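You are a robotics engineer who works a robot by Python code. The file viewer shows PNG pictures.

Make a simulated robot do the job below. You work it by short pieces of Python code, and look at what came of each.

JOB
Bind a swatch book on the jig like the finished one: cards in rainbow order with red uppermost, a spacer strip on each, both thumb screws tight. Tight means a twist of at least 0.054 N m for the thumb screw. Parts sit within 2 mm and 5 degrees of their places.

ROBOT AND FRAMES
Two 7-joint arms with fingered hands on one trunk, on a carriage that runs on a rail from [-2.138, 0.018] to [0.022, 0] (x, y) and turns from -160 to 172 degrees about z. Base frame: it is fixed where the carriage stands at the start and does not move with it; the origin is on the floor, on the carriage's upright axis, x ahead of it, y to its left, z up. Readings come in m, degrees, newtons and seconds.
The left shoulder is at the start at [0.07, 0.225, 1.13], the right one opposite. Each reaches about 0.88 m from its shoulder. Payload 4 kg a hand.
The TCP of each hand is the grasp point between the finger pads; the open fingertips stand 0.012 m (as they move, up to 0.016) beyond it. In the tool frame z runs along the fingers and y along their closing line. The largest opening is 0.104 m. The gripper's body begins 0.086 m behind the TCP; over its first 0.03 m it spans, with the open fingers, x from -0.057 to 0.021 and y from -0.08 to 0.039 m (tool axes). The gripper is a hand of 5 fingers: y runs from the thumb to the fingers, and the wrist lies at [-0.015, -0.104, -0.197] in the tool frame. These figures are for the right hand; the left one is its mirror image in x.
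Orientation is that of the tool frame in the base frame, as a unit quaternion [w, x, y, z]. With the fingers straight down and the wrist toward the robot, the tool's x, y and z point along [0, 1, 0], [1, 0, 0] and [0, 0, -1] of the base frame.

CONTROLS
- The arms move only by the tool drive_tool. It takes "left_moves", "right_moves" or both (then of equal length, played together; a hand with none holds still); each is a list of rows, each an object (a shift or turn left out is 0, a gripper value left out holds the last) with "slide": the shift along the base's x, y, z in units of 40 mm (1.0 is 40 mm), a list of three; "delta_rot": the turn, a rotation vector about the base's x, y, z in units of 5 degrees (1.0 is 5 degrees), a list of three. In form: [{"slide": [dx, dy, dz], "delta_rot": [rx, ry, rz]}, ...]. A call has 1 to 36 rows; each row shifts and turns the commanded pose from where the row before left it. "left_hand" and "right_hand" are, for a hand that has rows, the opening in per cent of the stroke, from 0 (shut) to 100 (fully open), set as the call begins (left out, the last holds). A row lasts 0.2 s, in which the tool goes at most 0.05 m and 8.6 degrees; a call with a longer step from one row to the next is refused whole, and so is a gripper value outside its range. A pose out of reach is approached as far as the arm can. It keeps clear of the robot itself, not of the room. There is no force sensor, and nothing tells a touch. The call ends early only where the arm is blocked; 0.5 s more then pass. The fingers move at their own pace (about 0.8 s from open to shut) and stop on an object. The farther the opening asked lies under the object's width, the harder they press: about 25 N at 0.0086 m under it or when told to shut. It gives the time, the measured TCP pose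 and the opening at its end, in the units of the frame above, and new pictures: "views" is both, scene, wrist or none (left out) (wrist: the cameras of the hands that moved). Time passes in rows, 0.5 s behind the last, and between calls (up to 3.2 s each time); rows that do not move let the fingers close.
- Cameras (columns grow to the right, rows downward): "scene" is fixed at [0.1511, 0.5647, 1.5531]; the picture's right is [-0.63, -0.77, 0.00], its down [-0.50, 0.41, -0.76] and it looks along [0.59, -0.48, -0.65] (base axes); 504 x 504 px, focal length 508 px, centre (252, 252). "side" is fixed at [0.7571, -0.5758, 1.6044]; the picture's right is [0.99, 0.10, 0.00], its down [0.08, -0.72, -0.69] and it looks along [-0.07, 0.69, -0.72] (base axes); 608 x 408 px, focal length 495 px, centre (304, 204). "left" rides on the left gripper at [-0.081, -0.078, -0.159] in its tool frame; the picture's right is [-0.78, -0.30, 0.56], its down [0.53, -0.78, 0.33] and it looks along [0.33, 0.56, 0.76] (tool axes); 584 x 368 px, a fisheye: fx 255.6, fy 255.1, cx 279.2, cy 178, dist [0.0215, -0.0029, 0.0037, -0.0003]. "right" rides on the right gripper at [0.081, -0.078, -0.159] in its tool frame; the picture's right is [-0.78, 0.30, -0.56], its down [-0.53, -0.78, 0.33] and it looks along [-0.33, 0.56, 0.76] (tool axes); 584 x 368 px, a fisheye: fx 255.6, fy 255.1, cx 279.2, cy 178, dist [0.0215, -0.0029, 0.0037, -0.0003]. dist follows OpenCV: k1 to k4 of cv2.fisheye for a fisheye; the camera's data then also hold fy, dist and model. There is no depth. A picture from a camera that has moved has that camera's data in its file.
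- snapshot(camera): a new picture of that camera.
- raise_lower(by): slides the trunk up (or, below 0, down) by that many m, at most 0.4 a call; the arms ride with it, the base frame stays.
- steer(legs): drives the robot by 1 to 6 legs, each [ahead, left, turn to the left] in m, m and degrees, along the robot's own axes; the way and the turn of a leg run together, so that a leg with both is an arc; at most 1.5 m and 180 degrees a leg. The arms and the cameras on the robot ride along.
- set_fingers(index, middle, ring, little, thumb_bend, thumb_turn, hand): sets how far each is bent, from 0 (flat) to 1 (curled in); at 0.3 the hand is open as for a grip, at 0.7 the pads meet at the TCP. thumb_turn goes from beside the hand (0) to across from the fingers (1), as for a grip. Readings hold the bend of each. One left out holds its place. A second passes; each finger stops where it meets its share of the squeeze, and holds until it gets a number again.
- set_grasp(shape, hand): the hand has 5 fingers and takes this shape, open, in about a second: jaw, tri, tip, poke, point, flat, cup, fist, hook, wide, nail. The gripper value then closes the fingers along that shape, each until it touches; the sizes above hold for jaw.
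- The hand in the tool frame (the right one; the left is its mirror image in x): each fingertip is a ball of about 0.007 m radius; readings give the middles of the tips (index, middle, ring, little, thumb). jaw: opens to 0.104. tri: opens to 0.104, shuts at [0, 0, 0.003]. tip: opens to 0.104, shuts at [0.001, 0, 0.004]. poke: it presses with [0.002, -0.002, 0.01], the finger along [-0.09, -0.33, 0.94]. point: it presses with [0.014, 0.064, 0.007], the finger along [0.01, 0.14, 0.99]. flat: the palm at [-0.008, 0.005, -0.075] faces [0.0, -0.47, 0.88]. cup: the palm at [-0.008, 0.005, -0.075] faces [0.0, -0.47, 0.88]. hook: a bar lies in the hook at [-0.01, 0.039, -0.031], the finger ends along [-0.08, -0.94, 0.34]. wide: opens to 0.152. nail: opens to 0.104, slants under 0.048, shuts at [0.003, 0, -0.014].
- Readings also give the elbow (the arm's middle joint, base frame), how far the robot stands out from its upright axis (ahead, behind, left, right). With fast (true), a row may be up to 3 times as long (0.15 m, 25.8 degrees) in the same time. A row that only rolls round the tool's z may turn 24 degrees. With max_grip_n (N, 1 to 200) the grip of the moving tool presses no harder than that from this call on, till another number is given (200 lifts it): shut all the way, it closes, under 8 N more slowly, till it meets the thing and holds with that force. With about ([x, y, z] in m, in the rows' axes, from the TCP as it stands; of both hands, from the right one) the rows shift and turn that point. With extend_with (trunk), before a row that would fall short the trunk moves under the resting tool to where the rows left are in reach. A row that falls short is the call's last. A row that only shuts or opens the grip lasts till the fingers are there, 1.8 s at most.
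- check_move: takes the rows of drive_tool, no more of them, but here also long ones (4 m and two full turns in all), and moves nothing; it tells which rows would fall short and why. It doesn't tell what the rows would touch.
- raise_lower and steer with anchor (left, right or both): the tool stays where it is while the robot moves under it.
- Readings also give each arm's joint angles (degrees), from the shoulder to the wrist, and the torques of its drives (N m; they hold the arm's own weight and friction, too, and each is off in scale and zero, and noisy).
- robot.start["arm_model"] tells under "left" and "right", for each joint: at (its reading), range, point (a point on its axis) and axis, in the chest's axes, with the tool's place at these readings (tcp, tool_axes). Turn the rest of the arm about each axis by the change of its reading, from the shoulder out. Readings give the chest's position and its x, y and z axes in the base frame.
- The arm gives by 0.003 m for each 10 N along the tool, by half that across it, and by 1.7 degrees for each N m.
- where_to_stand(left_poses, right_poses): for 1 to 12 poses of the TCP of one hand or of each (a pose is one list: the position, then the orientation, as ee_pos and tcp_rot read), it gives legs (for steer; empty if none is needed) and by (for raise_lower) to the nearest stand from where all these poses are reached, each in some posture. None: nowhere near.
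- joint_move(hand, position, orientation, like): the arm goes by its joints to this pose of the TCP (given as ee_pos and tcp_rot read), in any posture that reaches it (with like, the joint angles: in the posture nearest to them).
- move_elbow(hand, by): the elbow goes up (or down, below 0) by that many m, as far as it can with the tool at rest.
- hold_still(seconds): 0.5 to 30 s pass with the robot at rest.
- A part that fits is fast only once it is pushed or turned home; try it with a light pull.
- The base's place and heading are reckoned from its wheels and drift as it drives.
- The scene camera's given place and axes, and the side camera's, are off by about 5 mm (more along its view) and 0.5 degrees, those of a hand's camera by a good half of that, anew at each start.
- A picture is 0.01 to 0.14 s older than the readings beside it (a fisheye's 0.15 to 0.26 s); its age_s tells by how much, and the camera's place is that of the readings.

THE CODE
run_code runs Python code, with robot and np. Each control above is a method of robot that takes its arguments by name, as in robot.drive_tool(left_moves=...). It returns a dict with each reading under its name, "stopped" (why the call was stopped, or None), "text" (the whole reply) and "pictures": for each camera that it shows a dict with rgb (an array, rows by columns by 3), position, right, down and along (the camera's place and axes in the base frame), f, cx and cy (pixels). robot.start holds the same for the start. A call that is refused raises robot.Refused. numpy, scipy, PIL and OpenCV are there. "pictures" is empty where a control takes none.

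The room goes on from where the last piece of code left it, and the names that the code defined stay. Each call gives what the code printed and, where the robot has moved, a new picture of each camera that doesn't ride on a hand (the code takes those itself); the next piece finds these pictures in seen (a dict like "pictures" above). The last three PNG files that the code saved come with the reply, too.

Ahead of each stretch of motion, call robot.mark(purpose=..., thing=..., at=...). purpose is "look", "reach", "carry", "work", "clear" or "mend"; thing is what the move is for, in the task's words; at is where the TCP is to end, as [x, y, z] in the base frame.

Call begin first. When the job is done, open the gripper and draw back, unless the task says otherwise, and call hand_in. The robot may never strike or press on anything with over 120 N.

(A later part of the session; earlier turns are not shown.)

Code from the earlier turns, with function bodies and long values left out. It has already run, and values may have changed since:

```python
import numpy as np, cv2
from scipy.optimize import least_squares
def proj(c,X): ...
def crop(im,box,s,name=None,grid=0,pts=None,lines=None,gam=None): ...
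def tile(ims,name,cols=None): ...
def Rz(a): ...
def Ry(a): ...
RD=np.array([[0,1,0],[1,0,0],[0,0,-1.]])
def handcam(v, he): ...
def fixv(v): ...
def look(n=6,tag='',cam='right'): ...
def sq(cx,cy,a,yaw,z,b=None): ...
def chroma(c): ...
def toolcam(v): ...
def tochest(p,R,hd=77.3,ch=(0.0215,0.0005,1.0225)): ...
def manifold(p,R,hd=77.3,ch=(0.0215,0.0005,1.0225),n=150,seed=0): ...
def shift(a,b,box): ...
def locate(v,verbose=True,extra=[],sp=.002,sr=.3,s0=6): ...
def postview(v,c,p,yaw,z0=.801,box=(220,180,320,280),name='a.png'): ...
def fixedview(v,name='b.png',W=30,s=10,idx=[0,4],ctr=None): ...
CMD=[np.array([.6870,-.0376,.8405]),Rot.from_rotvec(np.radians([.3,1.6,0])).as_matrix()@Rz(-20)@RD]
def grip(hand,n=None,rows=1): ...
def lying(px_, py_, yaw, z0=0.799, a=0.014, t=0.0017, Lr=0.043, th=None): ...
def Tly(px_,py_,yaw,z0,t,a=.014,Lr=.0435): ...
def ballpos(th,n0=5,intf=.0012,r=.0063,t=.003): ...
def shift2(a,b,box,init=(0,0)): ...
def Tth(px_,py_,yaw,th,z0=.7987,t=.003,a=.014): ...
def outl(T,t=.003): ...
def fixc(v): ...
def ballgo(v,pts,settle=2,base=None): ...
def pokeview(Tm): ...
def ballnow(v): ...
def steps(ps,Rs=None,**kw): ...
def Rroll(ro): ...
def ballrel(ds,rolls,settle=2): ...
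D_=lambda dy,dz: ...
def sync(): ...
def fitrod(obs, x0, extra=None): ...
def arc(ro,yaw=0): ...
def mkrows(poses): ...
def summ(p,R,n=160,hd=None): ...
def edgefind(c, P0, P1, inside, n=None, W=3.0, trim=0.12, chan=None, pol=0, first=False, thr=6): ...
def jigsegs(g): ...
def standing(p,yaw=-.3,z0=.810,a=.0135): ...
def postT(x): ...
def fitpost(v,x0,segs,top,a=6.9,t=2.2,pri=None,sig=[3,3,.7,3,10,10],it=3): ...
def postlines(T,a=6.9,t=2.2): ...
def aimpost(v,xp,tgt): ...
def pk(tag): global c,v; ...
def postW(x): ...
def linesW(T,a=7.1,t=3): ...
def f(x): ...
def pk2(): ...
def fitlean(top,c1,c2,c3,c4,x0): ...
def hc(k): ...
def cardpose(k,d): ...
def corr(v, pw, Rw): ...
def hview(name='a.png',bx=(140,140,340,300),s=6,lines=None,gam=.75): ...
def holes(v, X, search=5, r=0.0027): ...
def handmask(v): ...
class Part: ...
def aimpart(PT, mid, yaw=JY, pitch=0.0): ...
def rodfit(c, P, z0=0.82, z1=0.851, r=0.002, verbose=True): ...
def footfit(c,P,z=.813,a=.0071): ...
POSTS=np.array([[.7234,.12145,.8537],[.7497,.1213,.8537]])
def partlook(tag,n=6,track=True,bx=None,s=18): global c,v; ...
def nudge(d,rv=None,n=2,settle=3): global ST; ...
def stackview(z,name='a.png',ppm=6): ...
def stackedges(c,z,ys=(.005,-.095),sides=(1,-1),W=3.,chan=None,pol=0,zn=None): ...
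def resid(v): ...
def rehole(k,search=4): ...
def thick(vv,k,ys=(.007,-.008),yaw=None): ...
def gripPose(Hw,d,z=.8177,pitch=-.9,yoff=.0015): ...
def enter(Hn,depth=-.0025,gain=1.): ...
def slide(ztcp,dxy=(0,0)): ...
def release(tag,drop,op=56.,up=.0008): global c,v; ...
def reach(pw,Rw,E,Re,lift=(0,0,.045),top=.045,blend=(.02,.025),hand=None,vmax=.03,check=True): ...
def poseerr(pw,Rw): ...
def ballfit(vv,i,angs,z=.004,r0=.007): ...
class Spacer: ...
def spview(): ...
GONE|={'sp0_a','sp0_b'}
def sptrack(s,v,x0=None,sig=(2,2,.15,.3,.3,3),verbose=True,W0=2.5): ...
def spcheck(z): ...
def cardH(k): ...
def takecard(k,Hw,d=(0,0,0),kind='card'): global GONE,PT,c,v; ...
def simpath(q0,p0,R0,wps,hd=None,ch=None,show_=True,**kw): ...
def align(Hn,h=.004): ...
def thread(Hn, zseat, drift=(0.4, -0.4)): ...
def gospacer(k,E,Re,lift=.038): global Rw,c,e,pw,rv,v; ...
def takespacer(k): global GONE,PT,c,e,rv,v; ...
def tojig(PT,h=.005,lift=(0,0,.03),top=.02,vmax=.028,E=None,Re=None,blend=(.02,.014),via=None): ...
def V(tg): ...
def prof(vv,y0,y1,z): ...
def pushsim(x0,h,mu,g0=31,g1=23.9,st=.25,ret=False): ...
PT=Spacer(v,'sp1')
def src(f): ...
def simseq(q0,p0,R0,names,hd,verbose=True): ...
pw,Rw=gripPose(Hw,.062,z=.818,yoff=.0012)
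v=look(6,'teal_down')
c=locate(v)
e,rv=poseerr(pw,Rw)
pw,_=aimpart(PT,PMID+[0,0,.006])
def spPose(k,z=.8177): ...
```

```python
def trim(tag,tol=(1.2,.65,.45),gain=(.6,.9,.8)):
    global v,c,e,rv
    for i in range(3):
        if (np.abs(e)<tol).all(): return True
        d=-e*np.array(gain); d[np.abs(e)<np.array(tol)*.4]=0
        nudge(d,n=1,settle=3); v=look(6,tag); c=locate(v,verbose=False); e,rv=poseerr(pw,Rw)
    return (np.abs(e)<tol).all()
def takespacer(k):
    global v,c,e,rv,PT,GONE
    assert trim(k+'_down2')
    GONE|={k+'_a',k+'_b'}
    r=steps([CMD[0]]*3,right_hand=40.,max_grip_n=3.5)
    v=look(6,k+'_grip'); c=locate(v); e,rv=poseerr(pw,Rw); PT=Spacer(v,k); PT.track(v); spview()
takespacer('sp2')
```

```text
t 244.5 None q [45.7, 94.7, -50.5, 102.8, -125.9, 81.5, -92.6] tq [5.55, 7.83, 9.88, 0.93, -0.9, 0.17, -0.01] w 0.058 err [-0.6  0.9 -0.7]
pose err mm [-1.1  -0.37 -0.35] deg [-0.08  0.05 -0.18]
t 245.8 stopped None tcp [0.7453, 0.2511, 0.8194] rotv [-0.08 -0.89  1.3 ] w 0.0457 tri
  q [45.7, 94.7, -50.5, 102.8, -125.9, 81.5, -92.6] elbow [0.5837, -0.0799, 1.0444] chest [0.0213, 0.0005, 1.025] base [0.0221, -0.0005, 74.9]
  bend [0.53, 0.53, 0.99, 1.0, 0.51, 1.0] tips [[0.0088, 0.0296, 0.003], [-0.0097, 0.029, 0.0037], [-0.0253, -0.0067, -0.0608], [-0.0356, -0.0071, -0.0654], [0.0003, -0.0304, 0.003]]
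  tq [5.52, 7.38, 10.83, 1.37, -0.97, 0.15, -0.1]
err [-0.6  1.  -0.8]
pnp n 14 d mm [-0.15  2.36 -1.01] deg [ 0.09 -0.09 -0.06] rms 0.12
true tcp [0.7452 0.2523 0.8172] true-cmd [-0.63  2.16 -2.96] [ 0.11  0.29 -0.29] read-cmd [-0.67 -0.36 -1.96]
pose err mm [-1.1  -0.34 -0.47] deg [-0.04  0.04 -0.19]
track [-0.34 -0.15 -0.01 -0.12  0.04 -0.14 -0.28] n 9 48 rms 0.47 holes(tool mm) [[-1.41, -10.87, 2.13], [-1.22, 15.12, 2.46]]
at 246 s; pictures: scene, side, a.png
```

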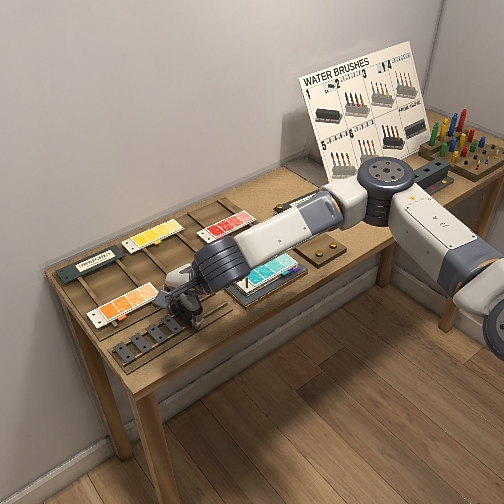

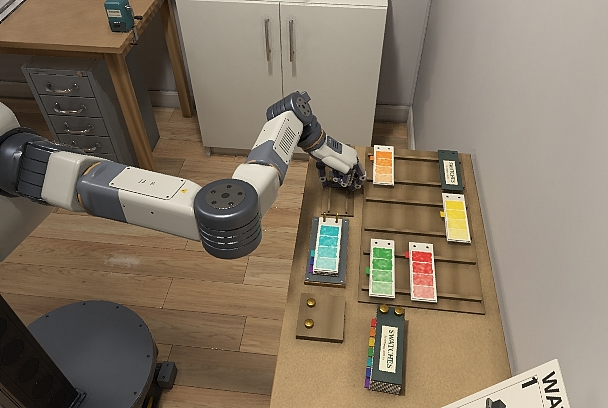

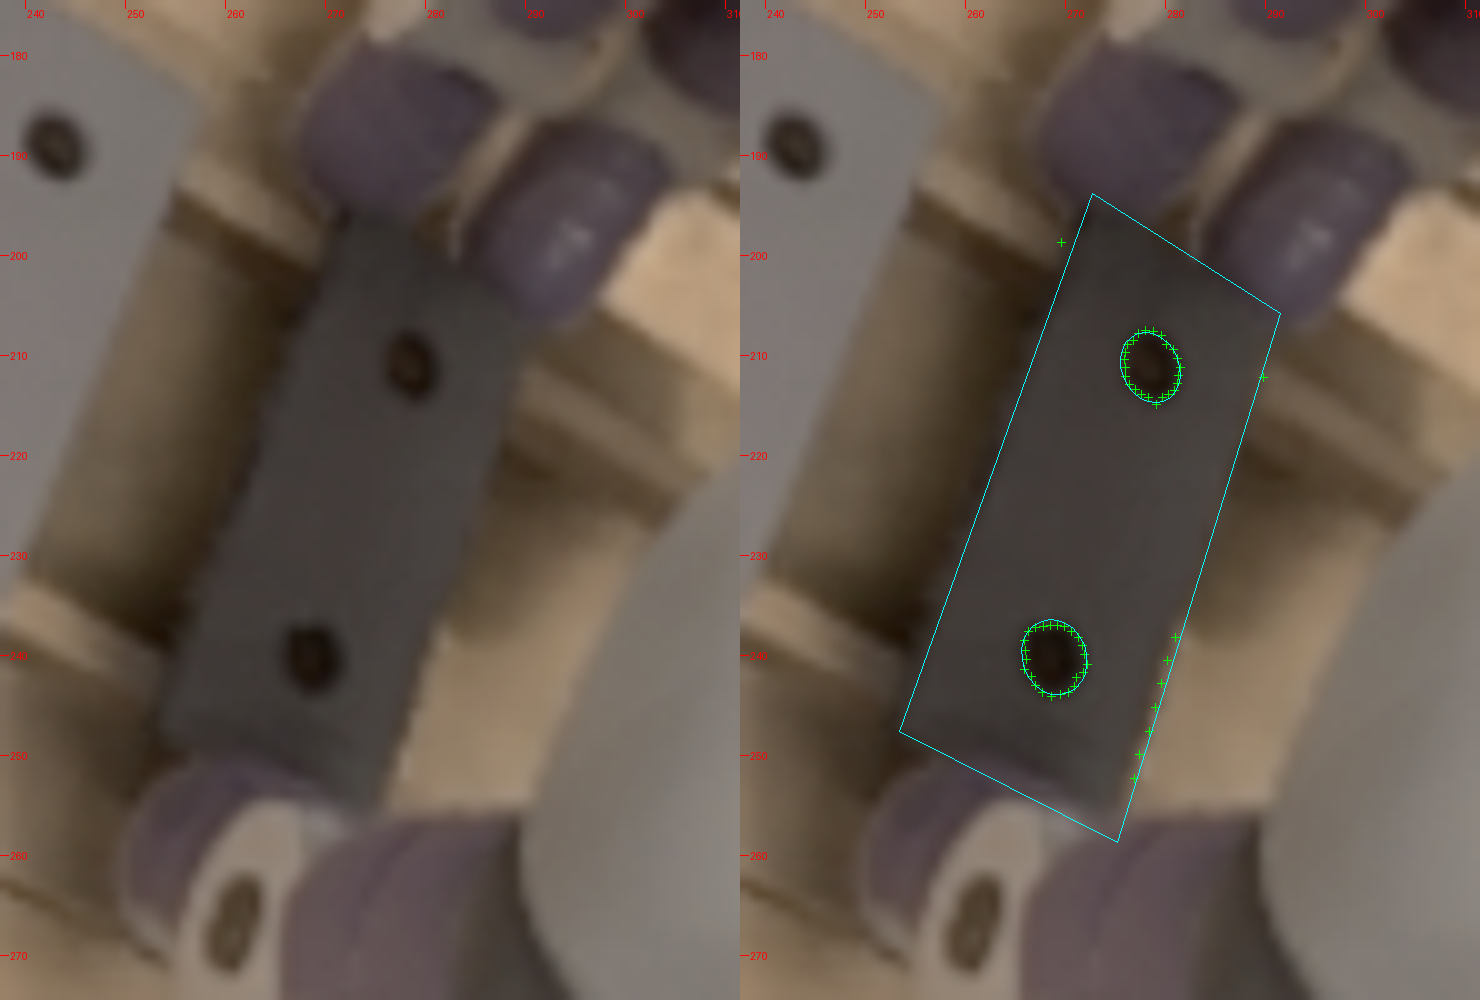

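```python
def splift(k):
    global v,c
    robot.mark(purpose='carry',thing='spacer strip',at=[0.7358,0.1223,float(ZSEAT+.0028)])
    p=CMD[0].copy(); r=steps([p+[0,0,z] for z in (.002,.005,.009,.014,.014)])
    v=look(6,k+'_lift'); c=locate(v); PT.xp=PT.x*[0,0,1,1,1,0]; PT.track(v); spview()
ZSEAT=.8322
splift('sp2')
```

```text
t 247.3 stopped None tcp [0.7464, 0.2513, 0.833] rotv [-0.08 -0.89  1.13] w 0.0455 tri
  q [46.6, 94.7, -48.9, 102.6, -125.2, 83.3, -94.2] elbow [0.5837, -0.0799, 1.0444] chest [0.0212, 0.0005, 1.025] base [0.0221, -0.0005, 74.9]
  bend [0.53, 0.53, 0.99, 1.0, 0.52, 1.0] tips [[0.0087, 0.0303, 0.0047], [-0.0097, 0.029, 0.0037], [-0.0253, -0.0053, -0.0614], [-0.0359, -0.0068, -0.0671], [0.0003, -0.0304, 0.003]]
  tq [4.9, 8.32, 10.36, 1.7, -0.96, 0.16, -0.01]
err [ 0.5  1.2 -1.2]
pnp n 15 d mm [ 0.56  1.17 -2.81] deg [ 0.14 -0.04 -0.06] rms 0.15
true tcp [0.7465 0.2529 0.8311] true-cmd [ 0.69  2.77 -3.1 ] [ 0.2   0.3  -0.25] read-cmd [ 0.11  1.31 -0.15]
track [-0.24 -0.34 -0.04 -0.3   0.06  0.06 -0.11] n 17 43 rms 0.62 holes(tool mm) [[-1.27, -11.08, 2.13], [-1.17, 14.92, 2.38]]
at 247 s; pictures: scene, side, a.png
```

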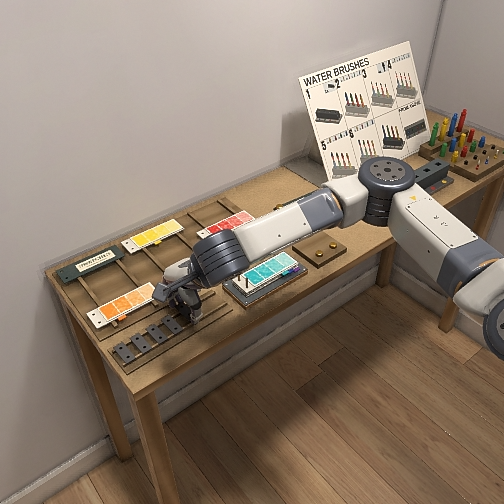

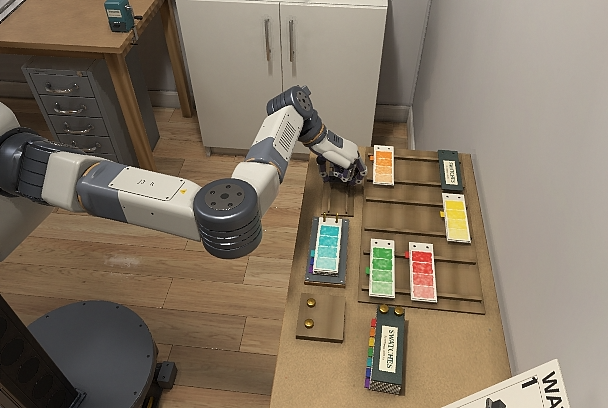

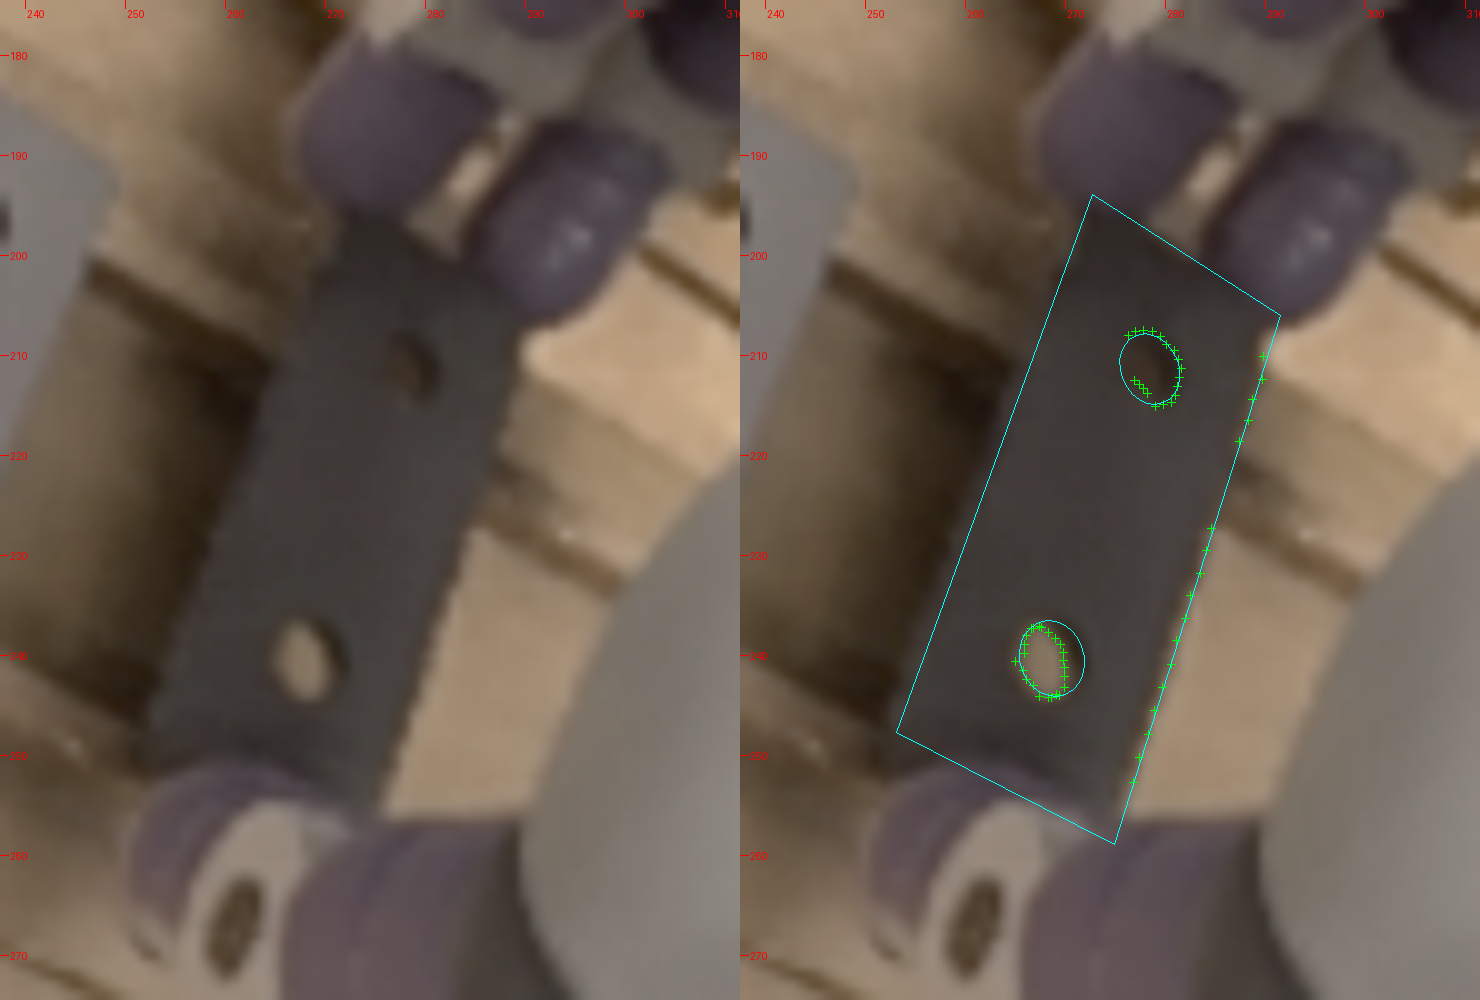

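```python
ESJ=np.array([.8,2.4,-2.1])/1e3; RSJ=np.array([.15,.28,-.2])
r=tojig(PT,h=.005,lift=(0,0,.025),top=.014,vmax=.018,E=ESJ,Re=RSJ,blend=(.015,.01))
Hn=partlook('sp2_j1',track=False)
```

```text
margins [113.  26.  84.  28.  39.  30.  76.] end [  52.  121.  -63.  116. -115.   69.  -95.] elbow [ 0.52 -0.19  1.13] min elbow z 1.05
t 250.2 stopped None tcp [0.7336, 0.1218, 0.8638] rotv [-0.57 -0.89 -0.65] w 0.0451 tri
  q [52.8, 120.2, -62.4, 115.8, -115.0, 70.6, -95.3] elbow [0.5192, -0.1861, 1.1242] chest [0.0217, 0.0001, 1.0225] base [0.0221, -0.0005, 74.9]
  bend [0.53, 0.53, 0.99, 1.0, 0.52, 1.0] tips [[0.0091, 0.0287, 0.0043], [-0.0097, 0.029, 0.0037], [-0.0254, -0.0049, -0.0624], [-0.0359, -0.0068, -0.0671], [-0.0007, -0.0299, 0.0028]]
  tq [-1.15, 5.98, 10.32, -0.19, -0.88, 0.2, -0.03]
  rows 14 err mm [-0.2  1.6  0.8] deg [-0.31 -0.06 -0.34]
pnp n 17 d mm [ 0.57  1.16 -2.6 ] deg [ 0.01  0.11 -0.02] rms 0.21
true tcp [0.7339 0.1233 0.8622] true-cmd [ 0.05  3.05 -0.87] [-0.01  0.18 -0.18] read-cmd [-0.17  1.88  1.9 ]
holes-posts mm [[-0.6, 0.62, 6.21], [-0.9, 0.66, 6.26]] mean [-0.75  0.64  6.24] rot [-0.16 -0.1  -0.26]
at 250 s; pictures: scene, side, a.png
```

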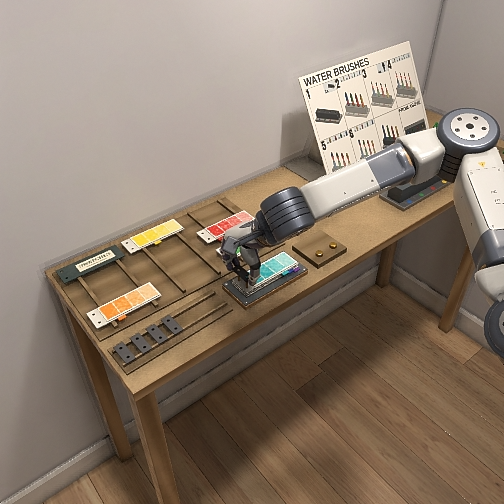

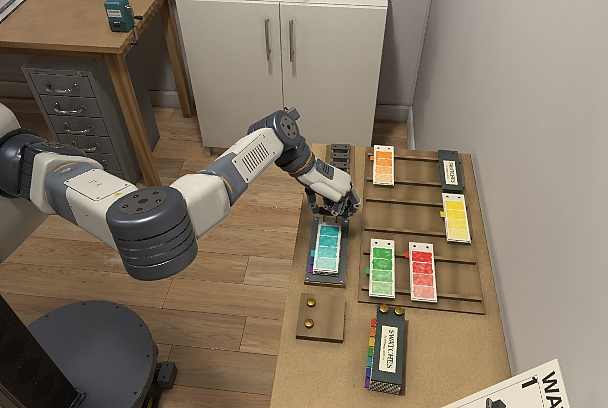

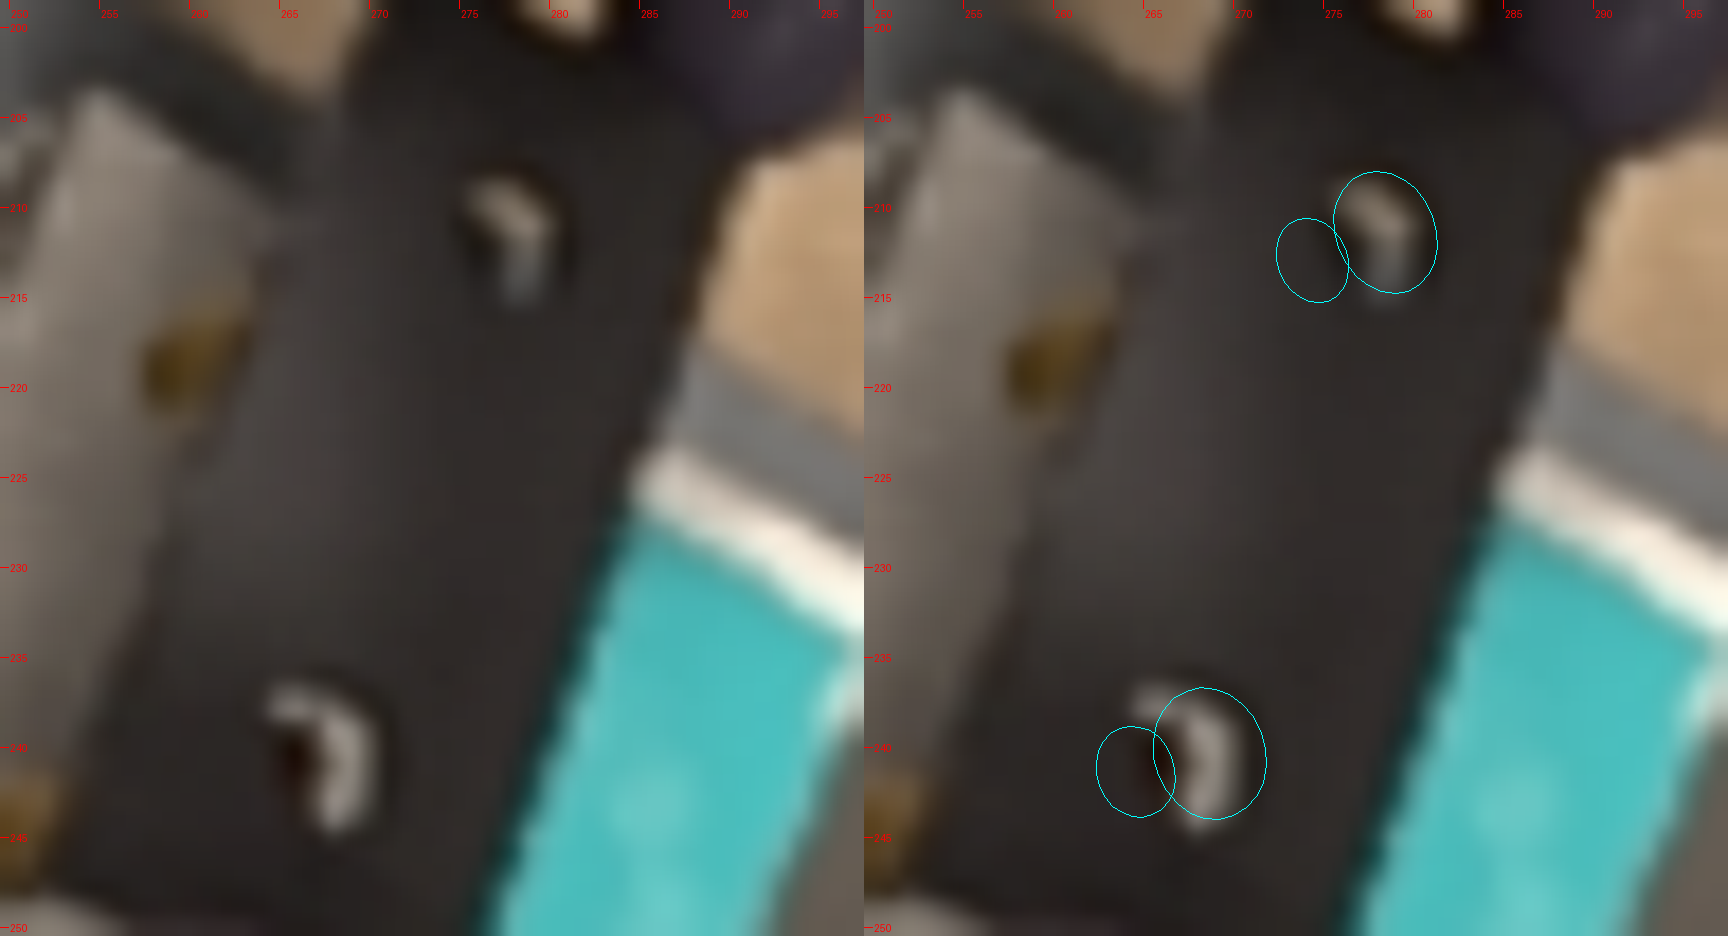

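```python
Hn=Hn+[-.0001,.0003,0]
r=align(Hn,h=.0035)
Hn=partlook('sp2_j2',track=False)
```

```text
t 251.1 stopped None tcp [0.7349, 0.1203, 0.8609] rotv [-0.08 -0.57 -0.49] w 0.0451 tri
  q [52.9, 120.4, -63.1, 115.5, -114.7, 69.6, -95.4] elbow [0.5166, -0.1881, 1.1263] chest [0.0218, 0.0002, 1.0225] base [0.0221, -0.0005, 74.9]
  bend [0.53, 0.53, 0.99, 1.0, 0.52, 1.0] tips [[0.0091, 0.0287, 0.0043], [-0.0097, 0.029, 0.0037], [-0.0254, -0.0049, -0.0624], [-0.0359, -0.0068, -0.0671], [-0.0007, -0.0299, 0.0028]]
  tq [-0.24, 7.22, 10.09, 0.05, -0.85, 0.12, -0.12]
err [0.2 1.  0.6]
pnp n 17 d mm [-1.03  2.35 -1.7 ] deg [-0.3  -0.3  -0.07] rms 0.29
true tcp [0.734  0.1221 0.8594] true-cmd [-0.68  2.8  -0.95] [-0.16  0.09 -0.16] read-cmd [-0.41  1.37 -0.09]
holes-posts mm [[-0.48, -0.56, 3.4], [-0.78, -0.53, 3.44]] mean [-0.63 -0.55  3.42] rot [-0.15 -0.1  -0.26]
at 251 s; pictures: scene, side, a.png
```

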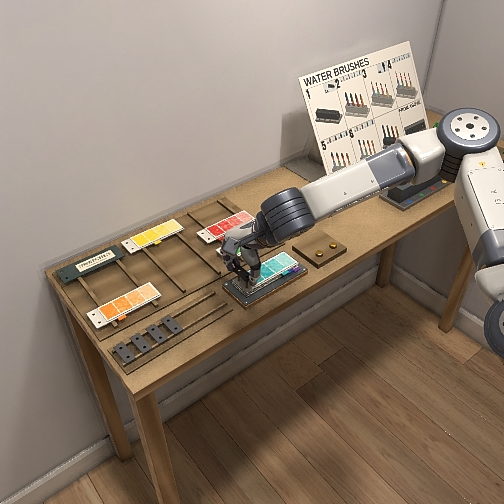

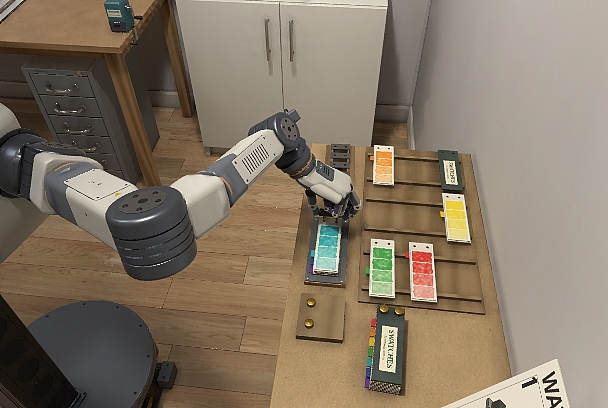

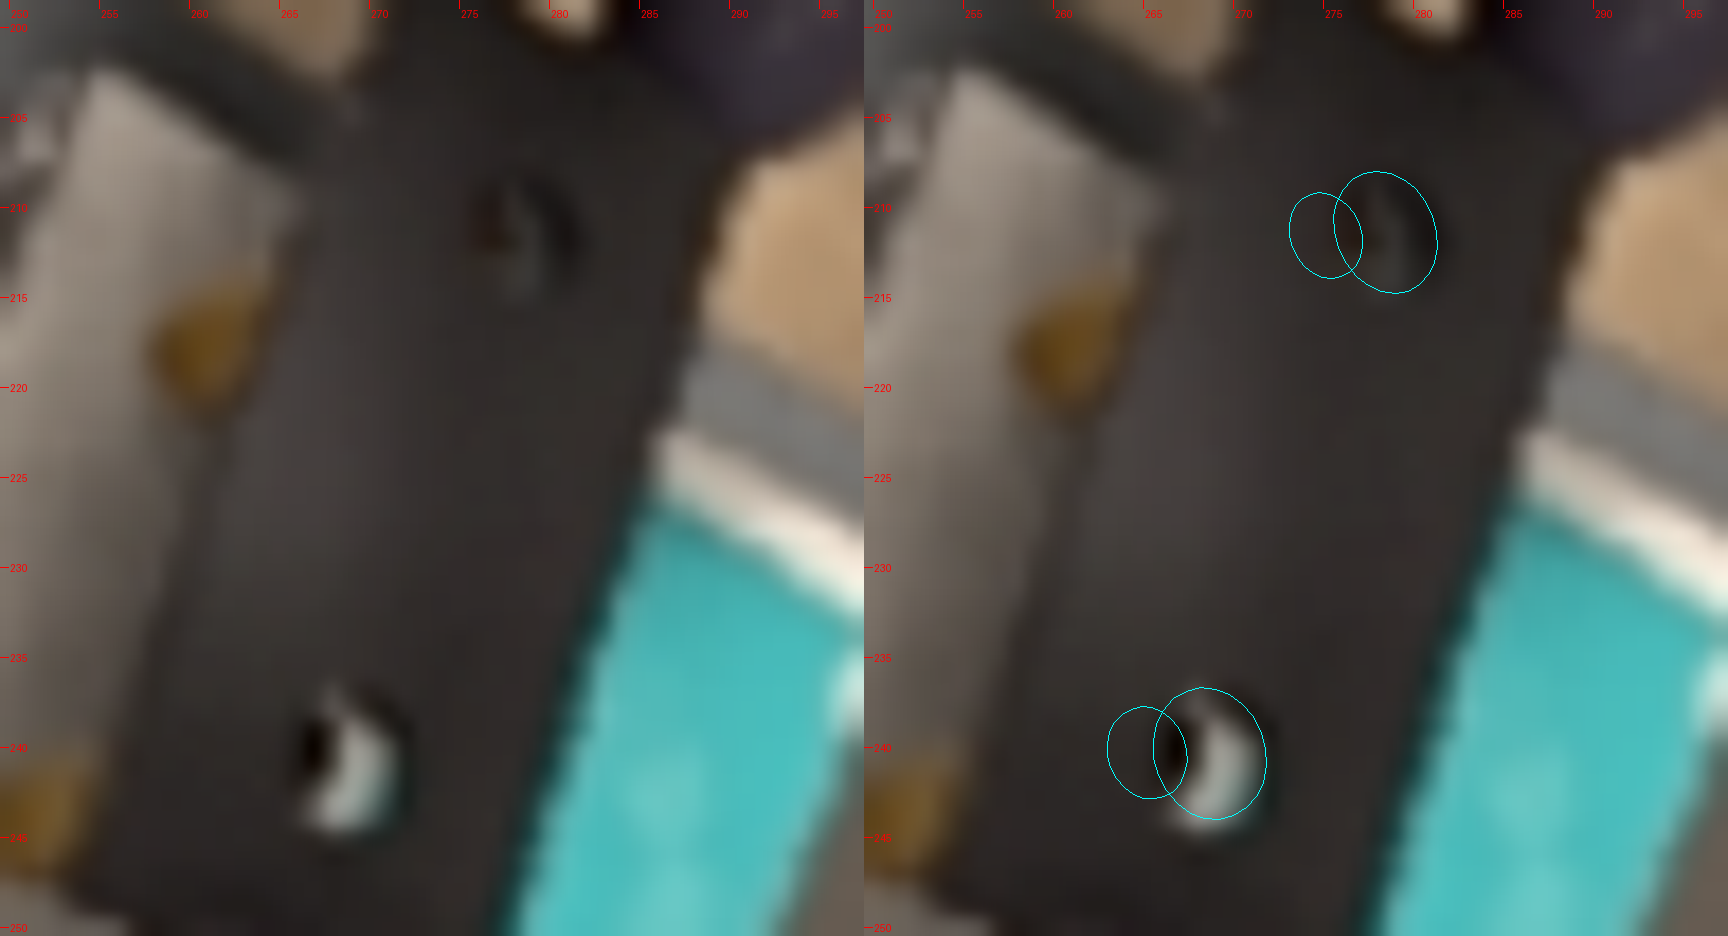

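```python
v3=look(6,'sp2_j3'); 
ims=[np.clip(V(t)['f32'],0,255).astype(np.uint8) for t in ('sp2_grip','sp2_lift','sp2_j1','sp2_j2','sp2_j3')]
tile([crop(im,(245,190,295,270),7.5,grid=10,gam=.55) for im in ims],'a.png')
for t in ('sp2_grip','sp2_lift','sp2_j1','sp2_j2'): print(t,V(t)['tips'][[0,1,4]].round(4).tolist())
resid(v)
```

```text
Traceback (most recent call last):
  File "code198", line 3, in <module>
    tile([crop(im,(245,190,295,270),7.5,grid=10,gam=.55) for im in ims],'a.png')
          ~~~~^^^^^^^^^^^^^^^^^^^^^^^^^^^^^^^^^^^^^^^^^^
TypeError: 'float' object cannot be interpreted as an integer
at 251 s; pictures: none, as the robot has not moved
```

```python
tile([crop(im,(245,190,295,270),7,grid=10,gam=.55) for im in ims],'a.png')
for t in ('sp2_grip','sp2_lift','sp2_j1','sp2_j2'): print(t,V(t)['tips'][[0,1,4]].round(4).tolist())
resid(v); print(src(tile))
```

```text
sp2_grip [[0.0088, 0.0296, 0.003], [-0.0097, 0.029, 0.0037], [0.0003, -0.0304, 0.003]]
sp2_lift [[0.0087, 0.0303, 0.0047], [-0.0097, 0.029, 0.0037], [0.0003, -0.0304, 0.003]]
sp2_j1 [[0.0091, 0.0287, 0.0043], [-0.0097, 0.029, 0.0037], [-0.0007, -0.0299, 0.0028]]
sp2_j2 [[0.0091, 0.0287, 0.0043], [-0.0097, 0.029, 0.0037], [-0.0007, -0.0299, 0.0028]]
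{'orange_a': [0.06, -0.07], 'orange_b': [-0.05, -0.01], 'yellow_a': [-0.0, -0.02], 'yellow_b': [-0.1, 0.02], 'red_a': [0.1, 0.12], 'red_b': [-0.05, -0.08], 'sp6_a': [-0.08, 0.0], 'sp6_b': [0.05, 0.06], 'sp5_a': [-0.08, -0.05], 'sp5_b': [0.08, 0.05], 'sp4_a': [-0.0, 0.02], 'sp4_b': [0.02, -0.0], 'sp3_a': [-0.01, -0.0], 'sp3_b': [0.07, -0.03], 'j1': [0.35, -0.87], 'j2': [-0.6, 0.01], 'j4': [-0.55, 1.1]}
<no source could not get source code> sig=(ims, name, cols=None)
at 251 s; pictures: a.png
```

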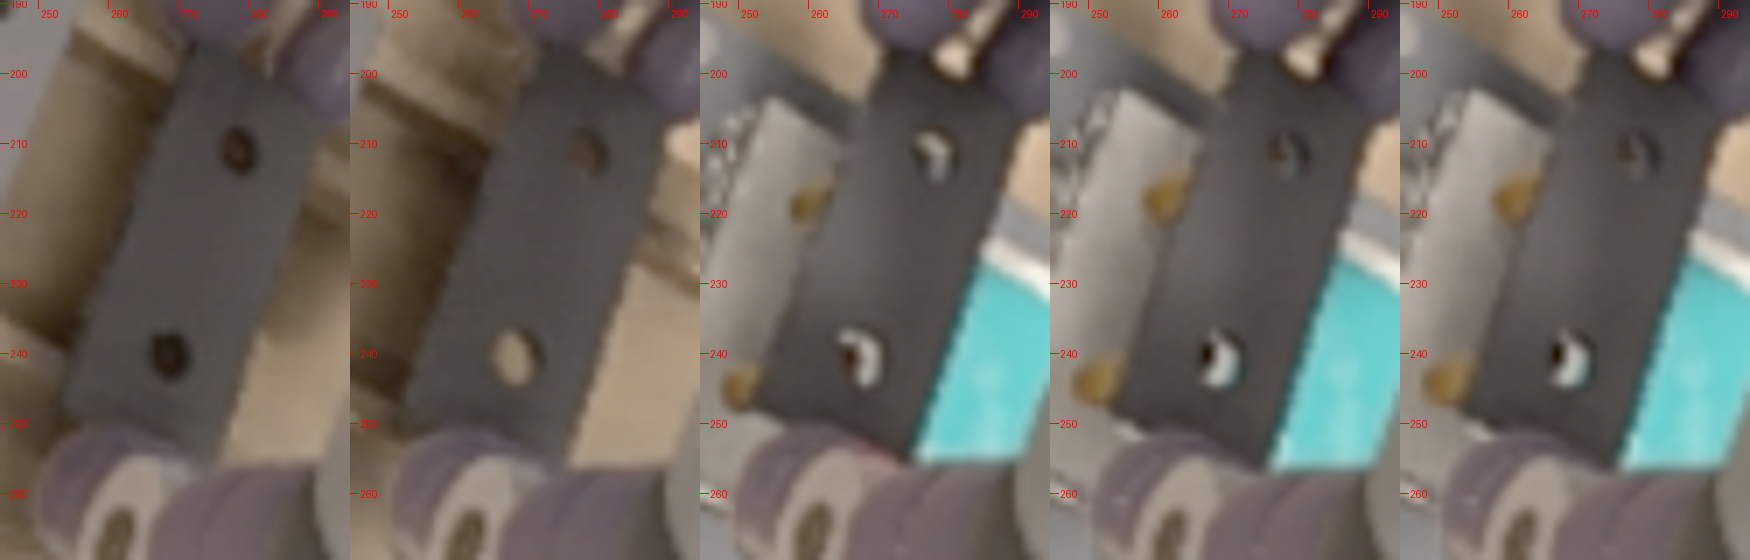

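```python
def spedge(v,x0,verbose=True):
    # pose of the held spacer from its two long edges (sideways shift and yaw only)
    ct=toolcam(v); x=np.array(x0,float); a,b=.024,.010
    segs=[((a-.008,b,-.002),(-a+.004,b,-.002)),((a-.004,-b,0),(-a+.003,-b,0))]; out=[]
    for P0,P1 in segs:
        P0=np.array(P0);P1=np.array(P1); M=[(P0+t*(P1-P0),u,nn) for t,u,nn,m in edgefind(ct,PT.T(P0,x),PT.T(P1,x),PT.T([0,0,0],x),n=24,W=2.5,trim=.02,thr=5,pol=1)]
        def f(y): 
            xx=x.copy(); xx[0]=y[0]; xx[5]=y[1]; return [(proj(ct,PT.T(P,xx))-u)@nn for P,u,nn in M]
        o=least_squares(f,[x[0],x[5]],loss='cauchy',f_scale=.3); out.append(o.x)
        if verbose: print('  edge',len(M),o.x.round(2),'mad %.2f'%np.median(np.abs(o.fun)))
    return out
for t in ('sp2_lift','sp2_j1','sp2_j2'): print(t); o=spedge(V(t),PT.x)
print(PT.x)
x_old=PT.x.copy(); PT.track(v); spview()
```

```text
sp2_lift
numpy/_core/fromnumeric.py:3860: RuntimeWarning: Mean of empty slice.
  return _methods._mean(a, axis=axis, dtype=dtype,
numpy/_core/_methods.py:144: RuntimeWarning: invalid value encountered in scalar divide
  ret = ret.dtype.type(ret / rcount)
  edge 0 [-0.24  0.06] mad nan
  edge 23 [-0.13  0.29] mad 0.09
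sp2_j1
  edge 20 [0.44 0.36] mad 0.13
  edge 24 [0.07 0.97] mad 0.08
sp2_j2
  edge 20 [-0.4  -0.71] mad 0.16
  edge 24 [-0.47 -0.36] mad 0.09
[-0.23851205 -0.34290901 -0.04151776 -0.30328086  0.06341358  0.06234012]
track [-0.49 -0.36 -0.03 -0.23  0.04 -0.12  0.01] n 35 37 rms 0.54 holes(tool mm) [[-1.56, -11.09, 2.13], [-1.37, 14.91, 2.41]]
at 251 s; pictures: a.png
```

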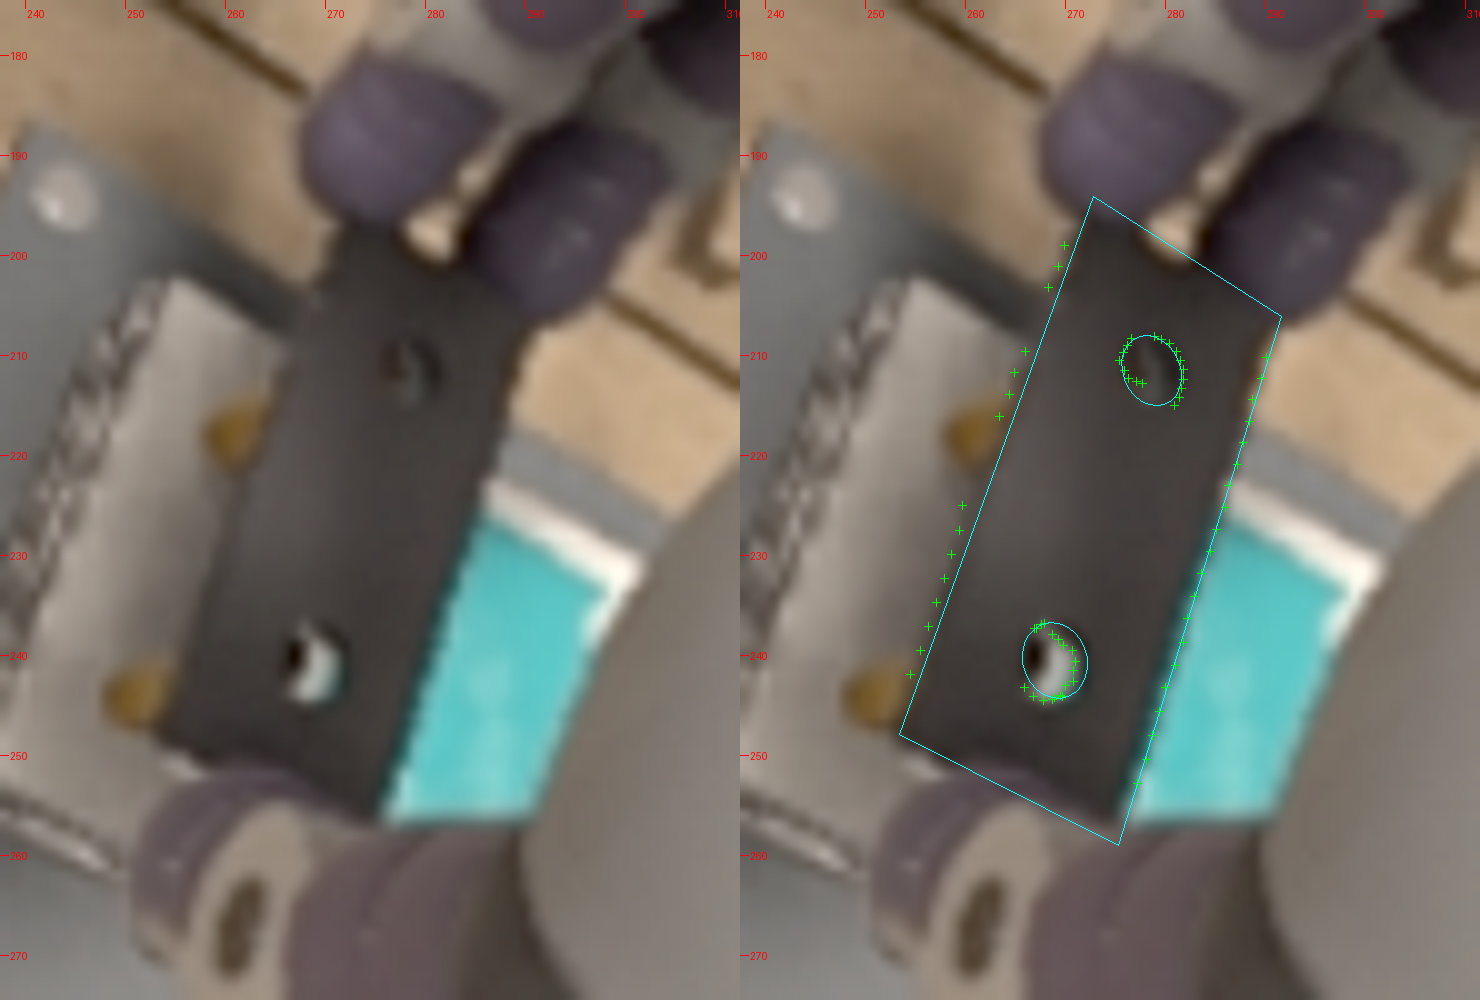

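```python
Hn=v['ptrue']+PT.holes()@v['Rtrue'].T; print(((Hn-POSTS)*1e3).round(2))
r=enter(Hn,depth=-.002,gain=.75)
Hn=partlook('sp2_in',track=False)
```

```text
[[-0.49 -0.85  3.41]
 [-0.79 -0.74  3.42]]
t 252.3 stopped None tcp [0.7331, 0.1213, 0.8542] rotv [-0.16 -0.49 -0.49] w 0.0438 tri
  q [52.7, 120.1, -63.9, 115.5, -115.4, 69.0, -94.7] elbow [0.5193, -0.1851, 1.1229] chest [0.0216, 0.0001, 1.0225] base [0.0221, -0.0005, 74.9]
  bend [0.54, 0.53, 0.99, 1.0, 0.53, 1.0] tips [[0.0085, 0.0279, 0.0037], [-0.0097, 0.029, 0.0037], [-0.0254, -0.0049, -0.0624], [-0.0359, -0.0068, -0.0671], [0.0, -0.0298, 0.0033]]
  tq [-1.58, 6.59, 9.97, -0.42, -0.8, 0.17, -0.01]
err [-2.1  1.4 -0.7]
pnp n 16 d mm [ 0.06  1.17 -2.08] deg [ 0.11  0.04 -0.06] rms 0.17
true tcp [0.7348 0.1222 0.8531] true-cmd [-0.35  2.37 -1.78] [-0.02  0.44  0.09] read-cmd [-0.21  0.96  0.51]
holes-posts mm [[0.31, -0.69, -2.77], [0.01, -0.55, -2.92]] mean [ 0.16 -0.62 -2.85] rot [ 0.14  0.35 -0.03]
at 252 s; pictures: scene, side, a.png
```

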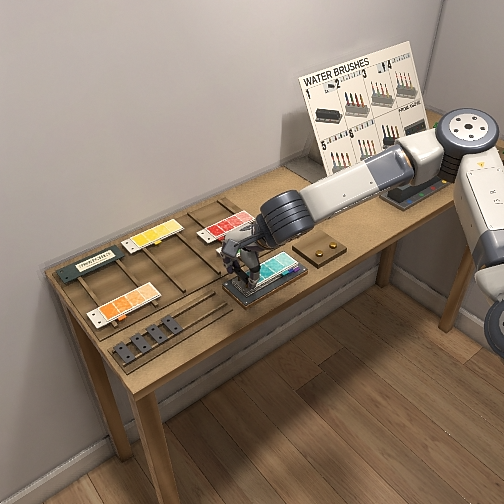

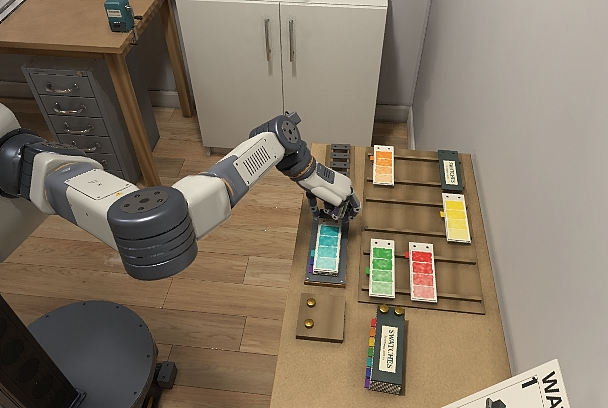

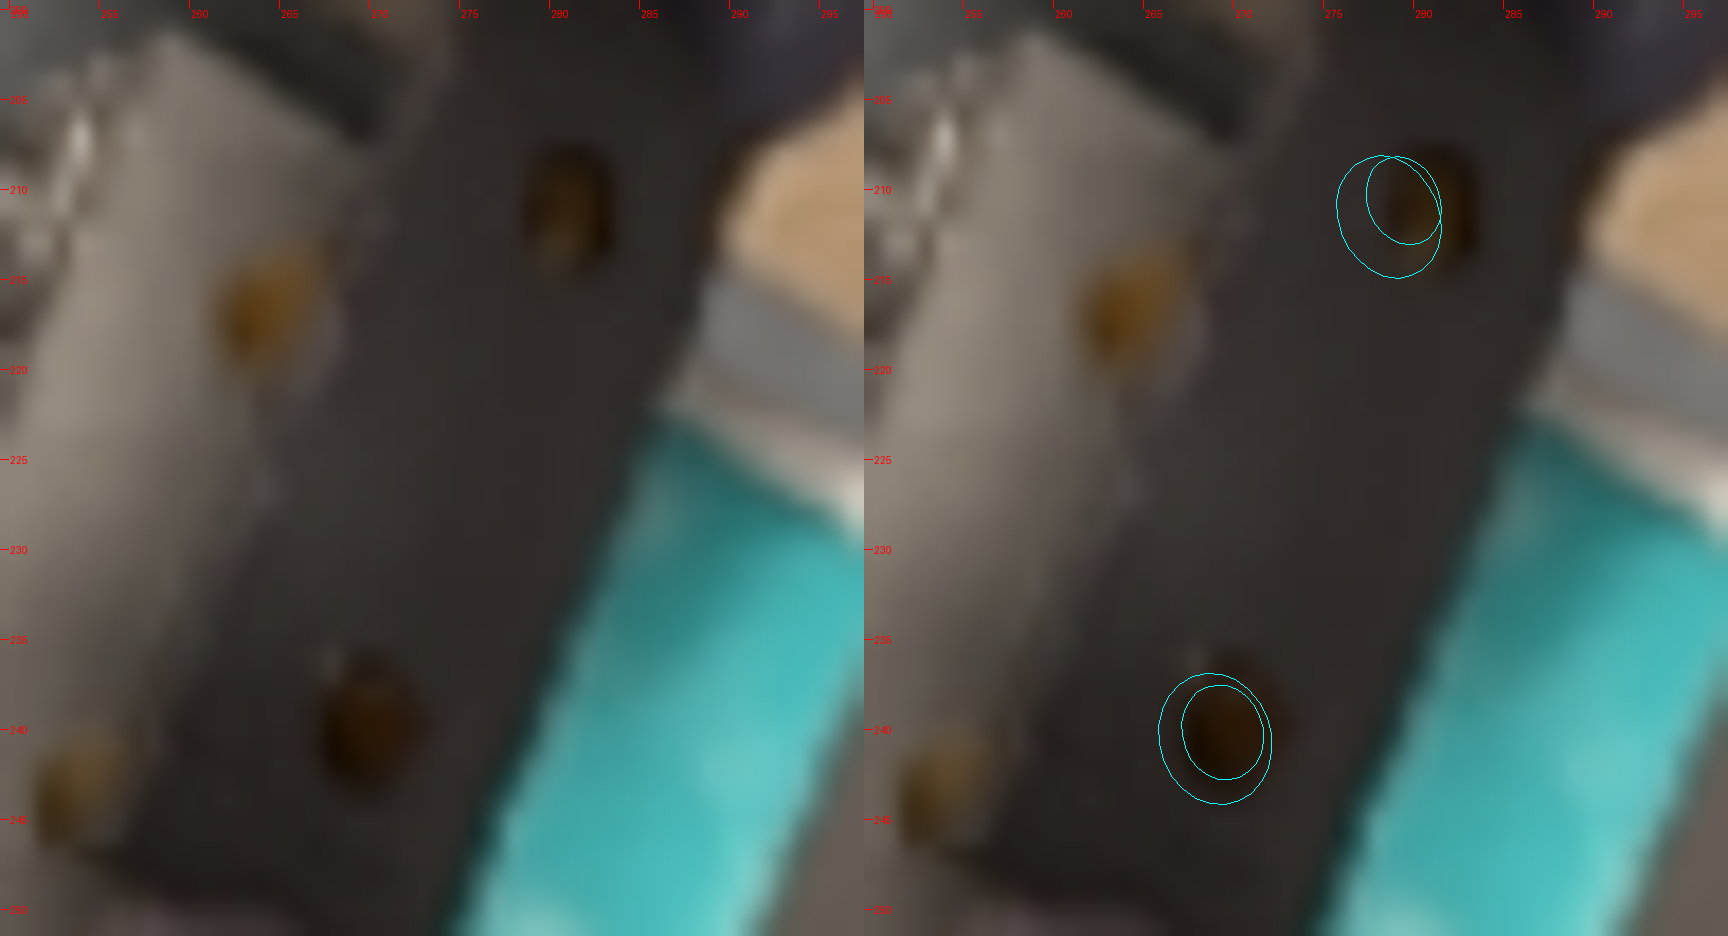

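```python
v=look(12,'sp2_in2'); c=locate(v)
im=np.clip(v['f32'],0,255).astype(np.uint8)
tile([crop(np.clip(V('sp2_j2')['f32'],0,255).astype(np.uint8),(238,180,312,272),11,grid=10,gam=.5),crop(im,(238,180,312,272),11,grid=10,gam=.5)],'a.png')
```

```text
pnp n 16 d mm [ 0.06  1.18 -2.08] deg [ 0.11  0.04 -0.06] rms 0.17
true tcp [0.7348 0.1222 0.8531] true-cmd [-0.36  2.37 -1.78] [-0.02  0.44  0.09] read-cmd [-0.21  0.96  0.51]
at 252 s; pictures: a.png
```

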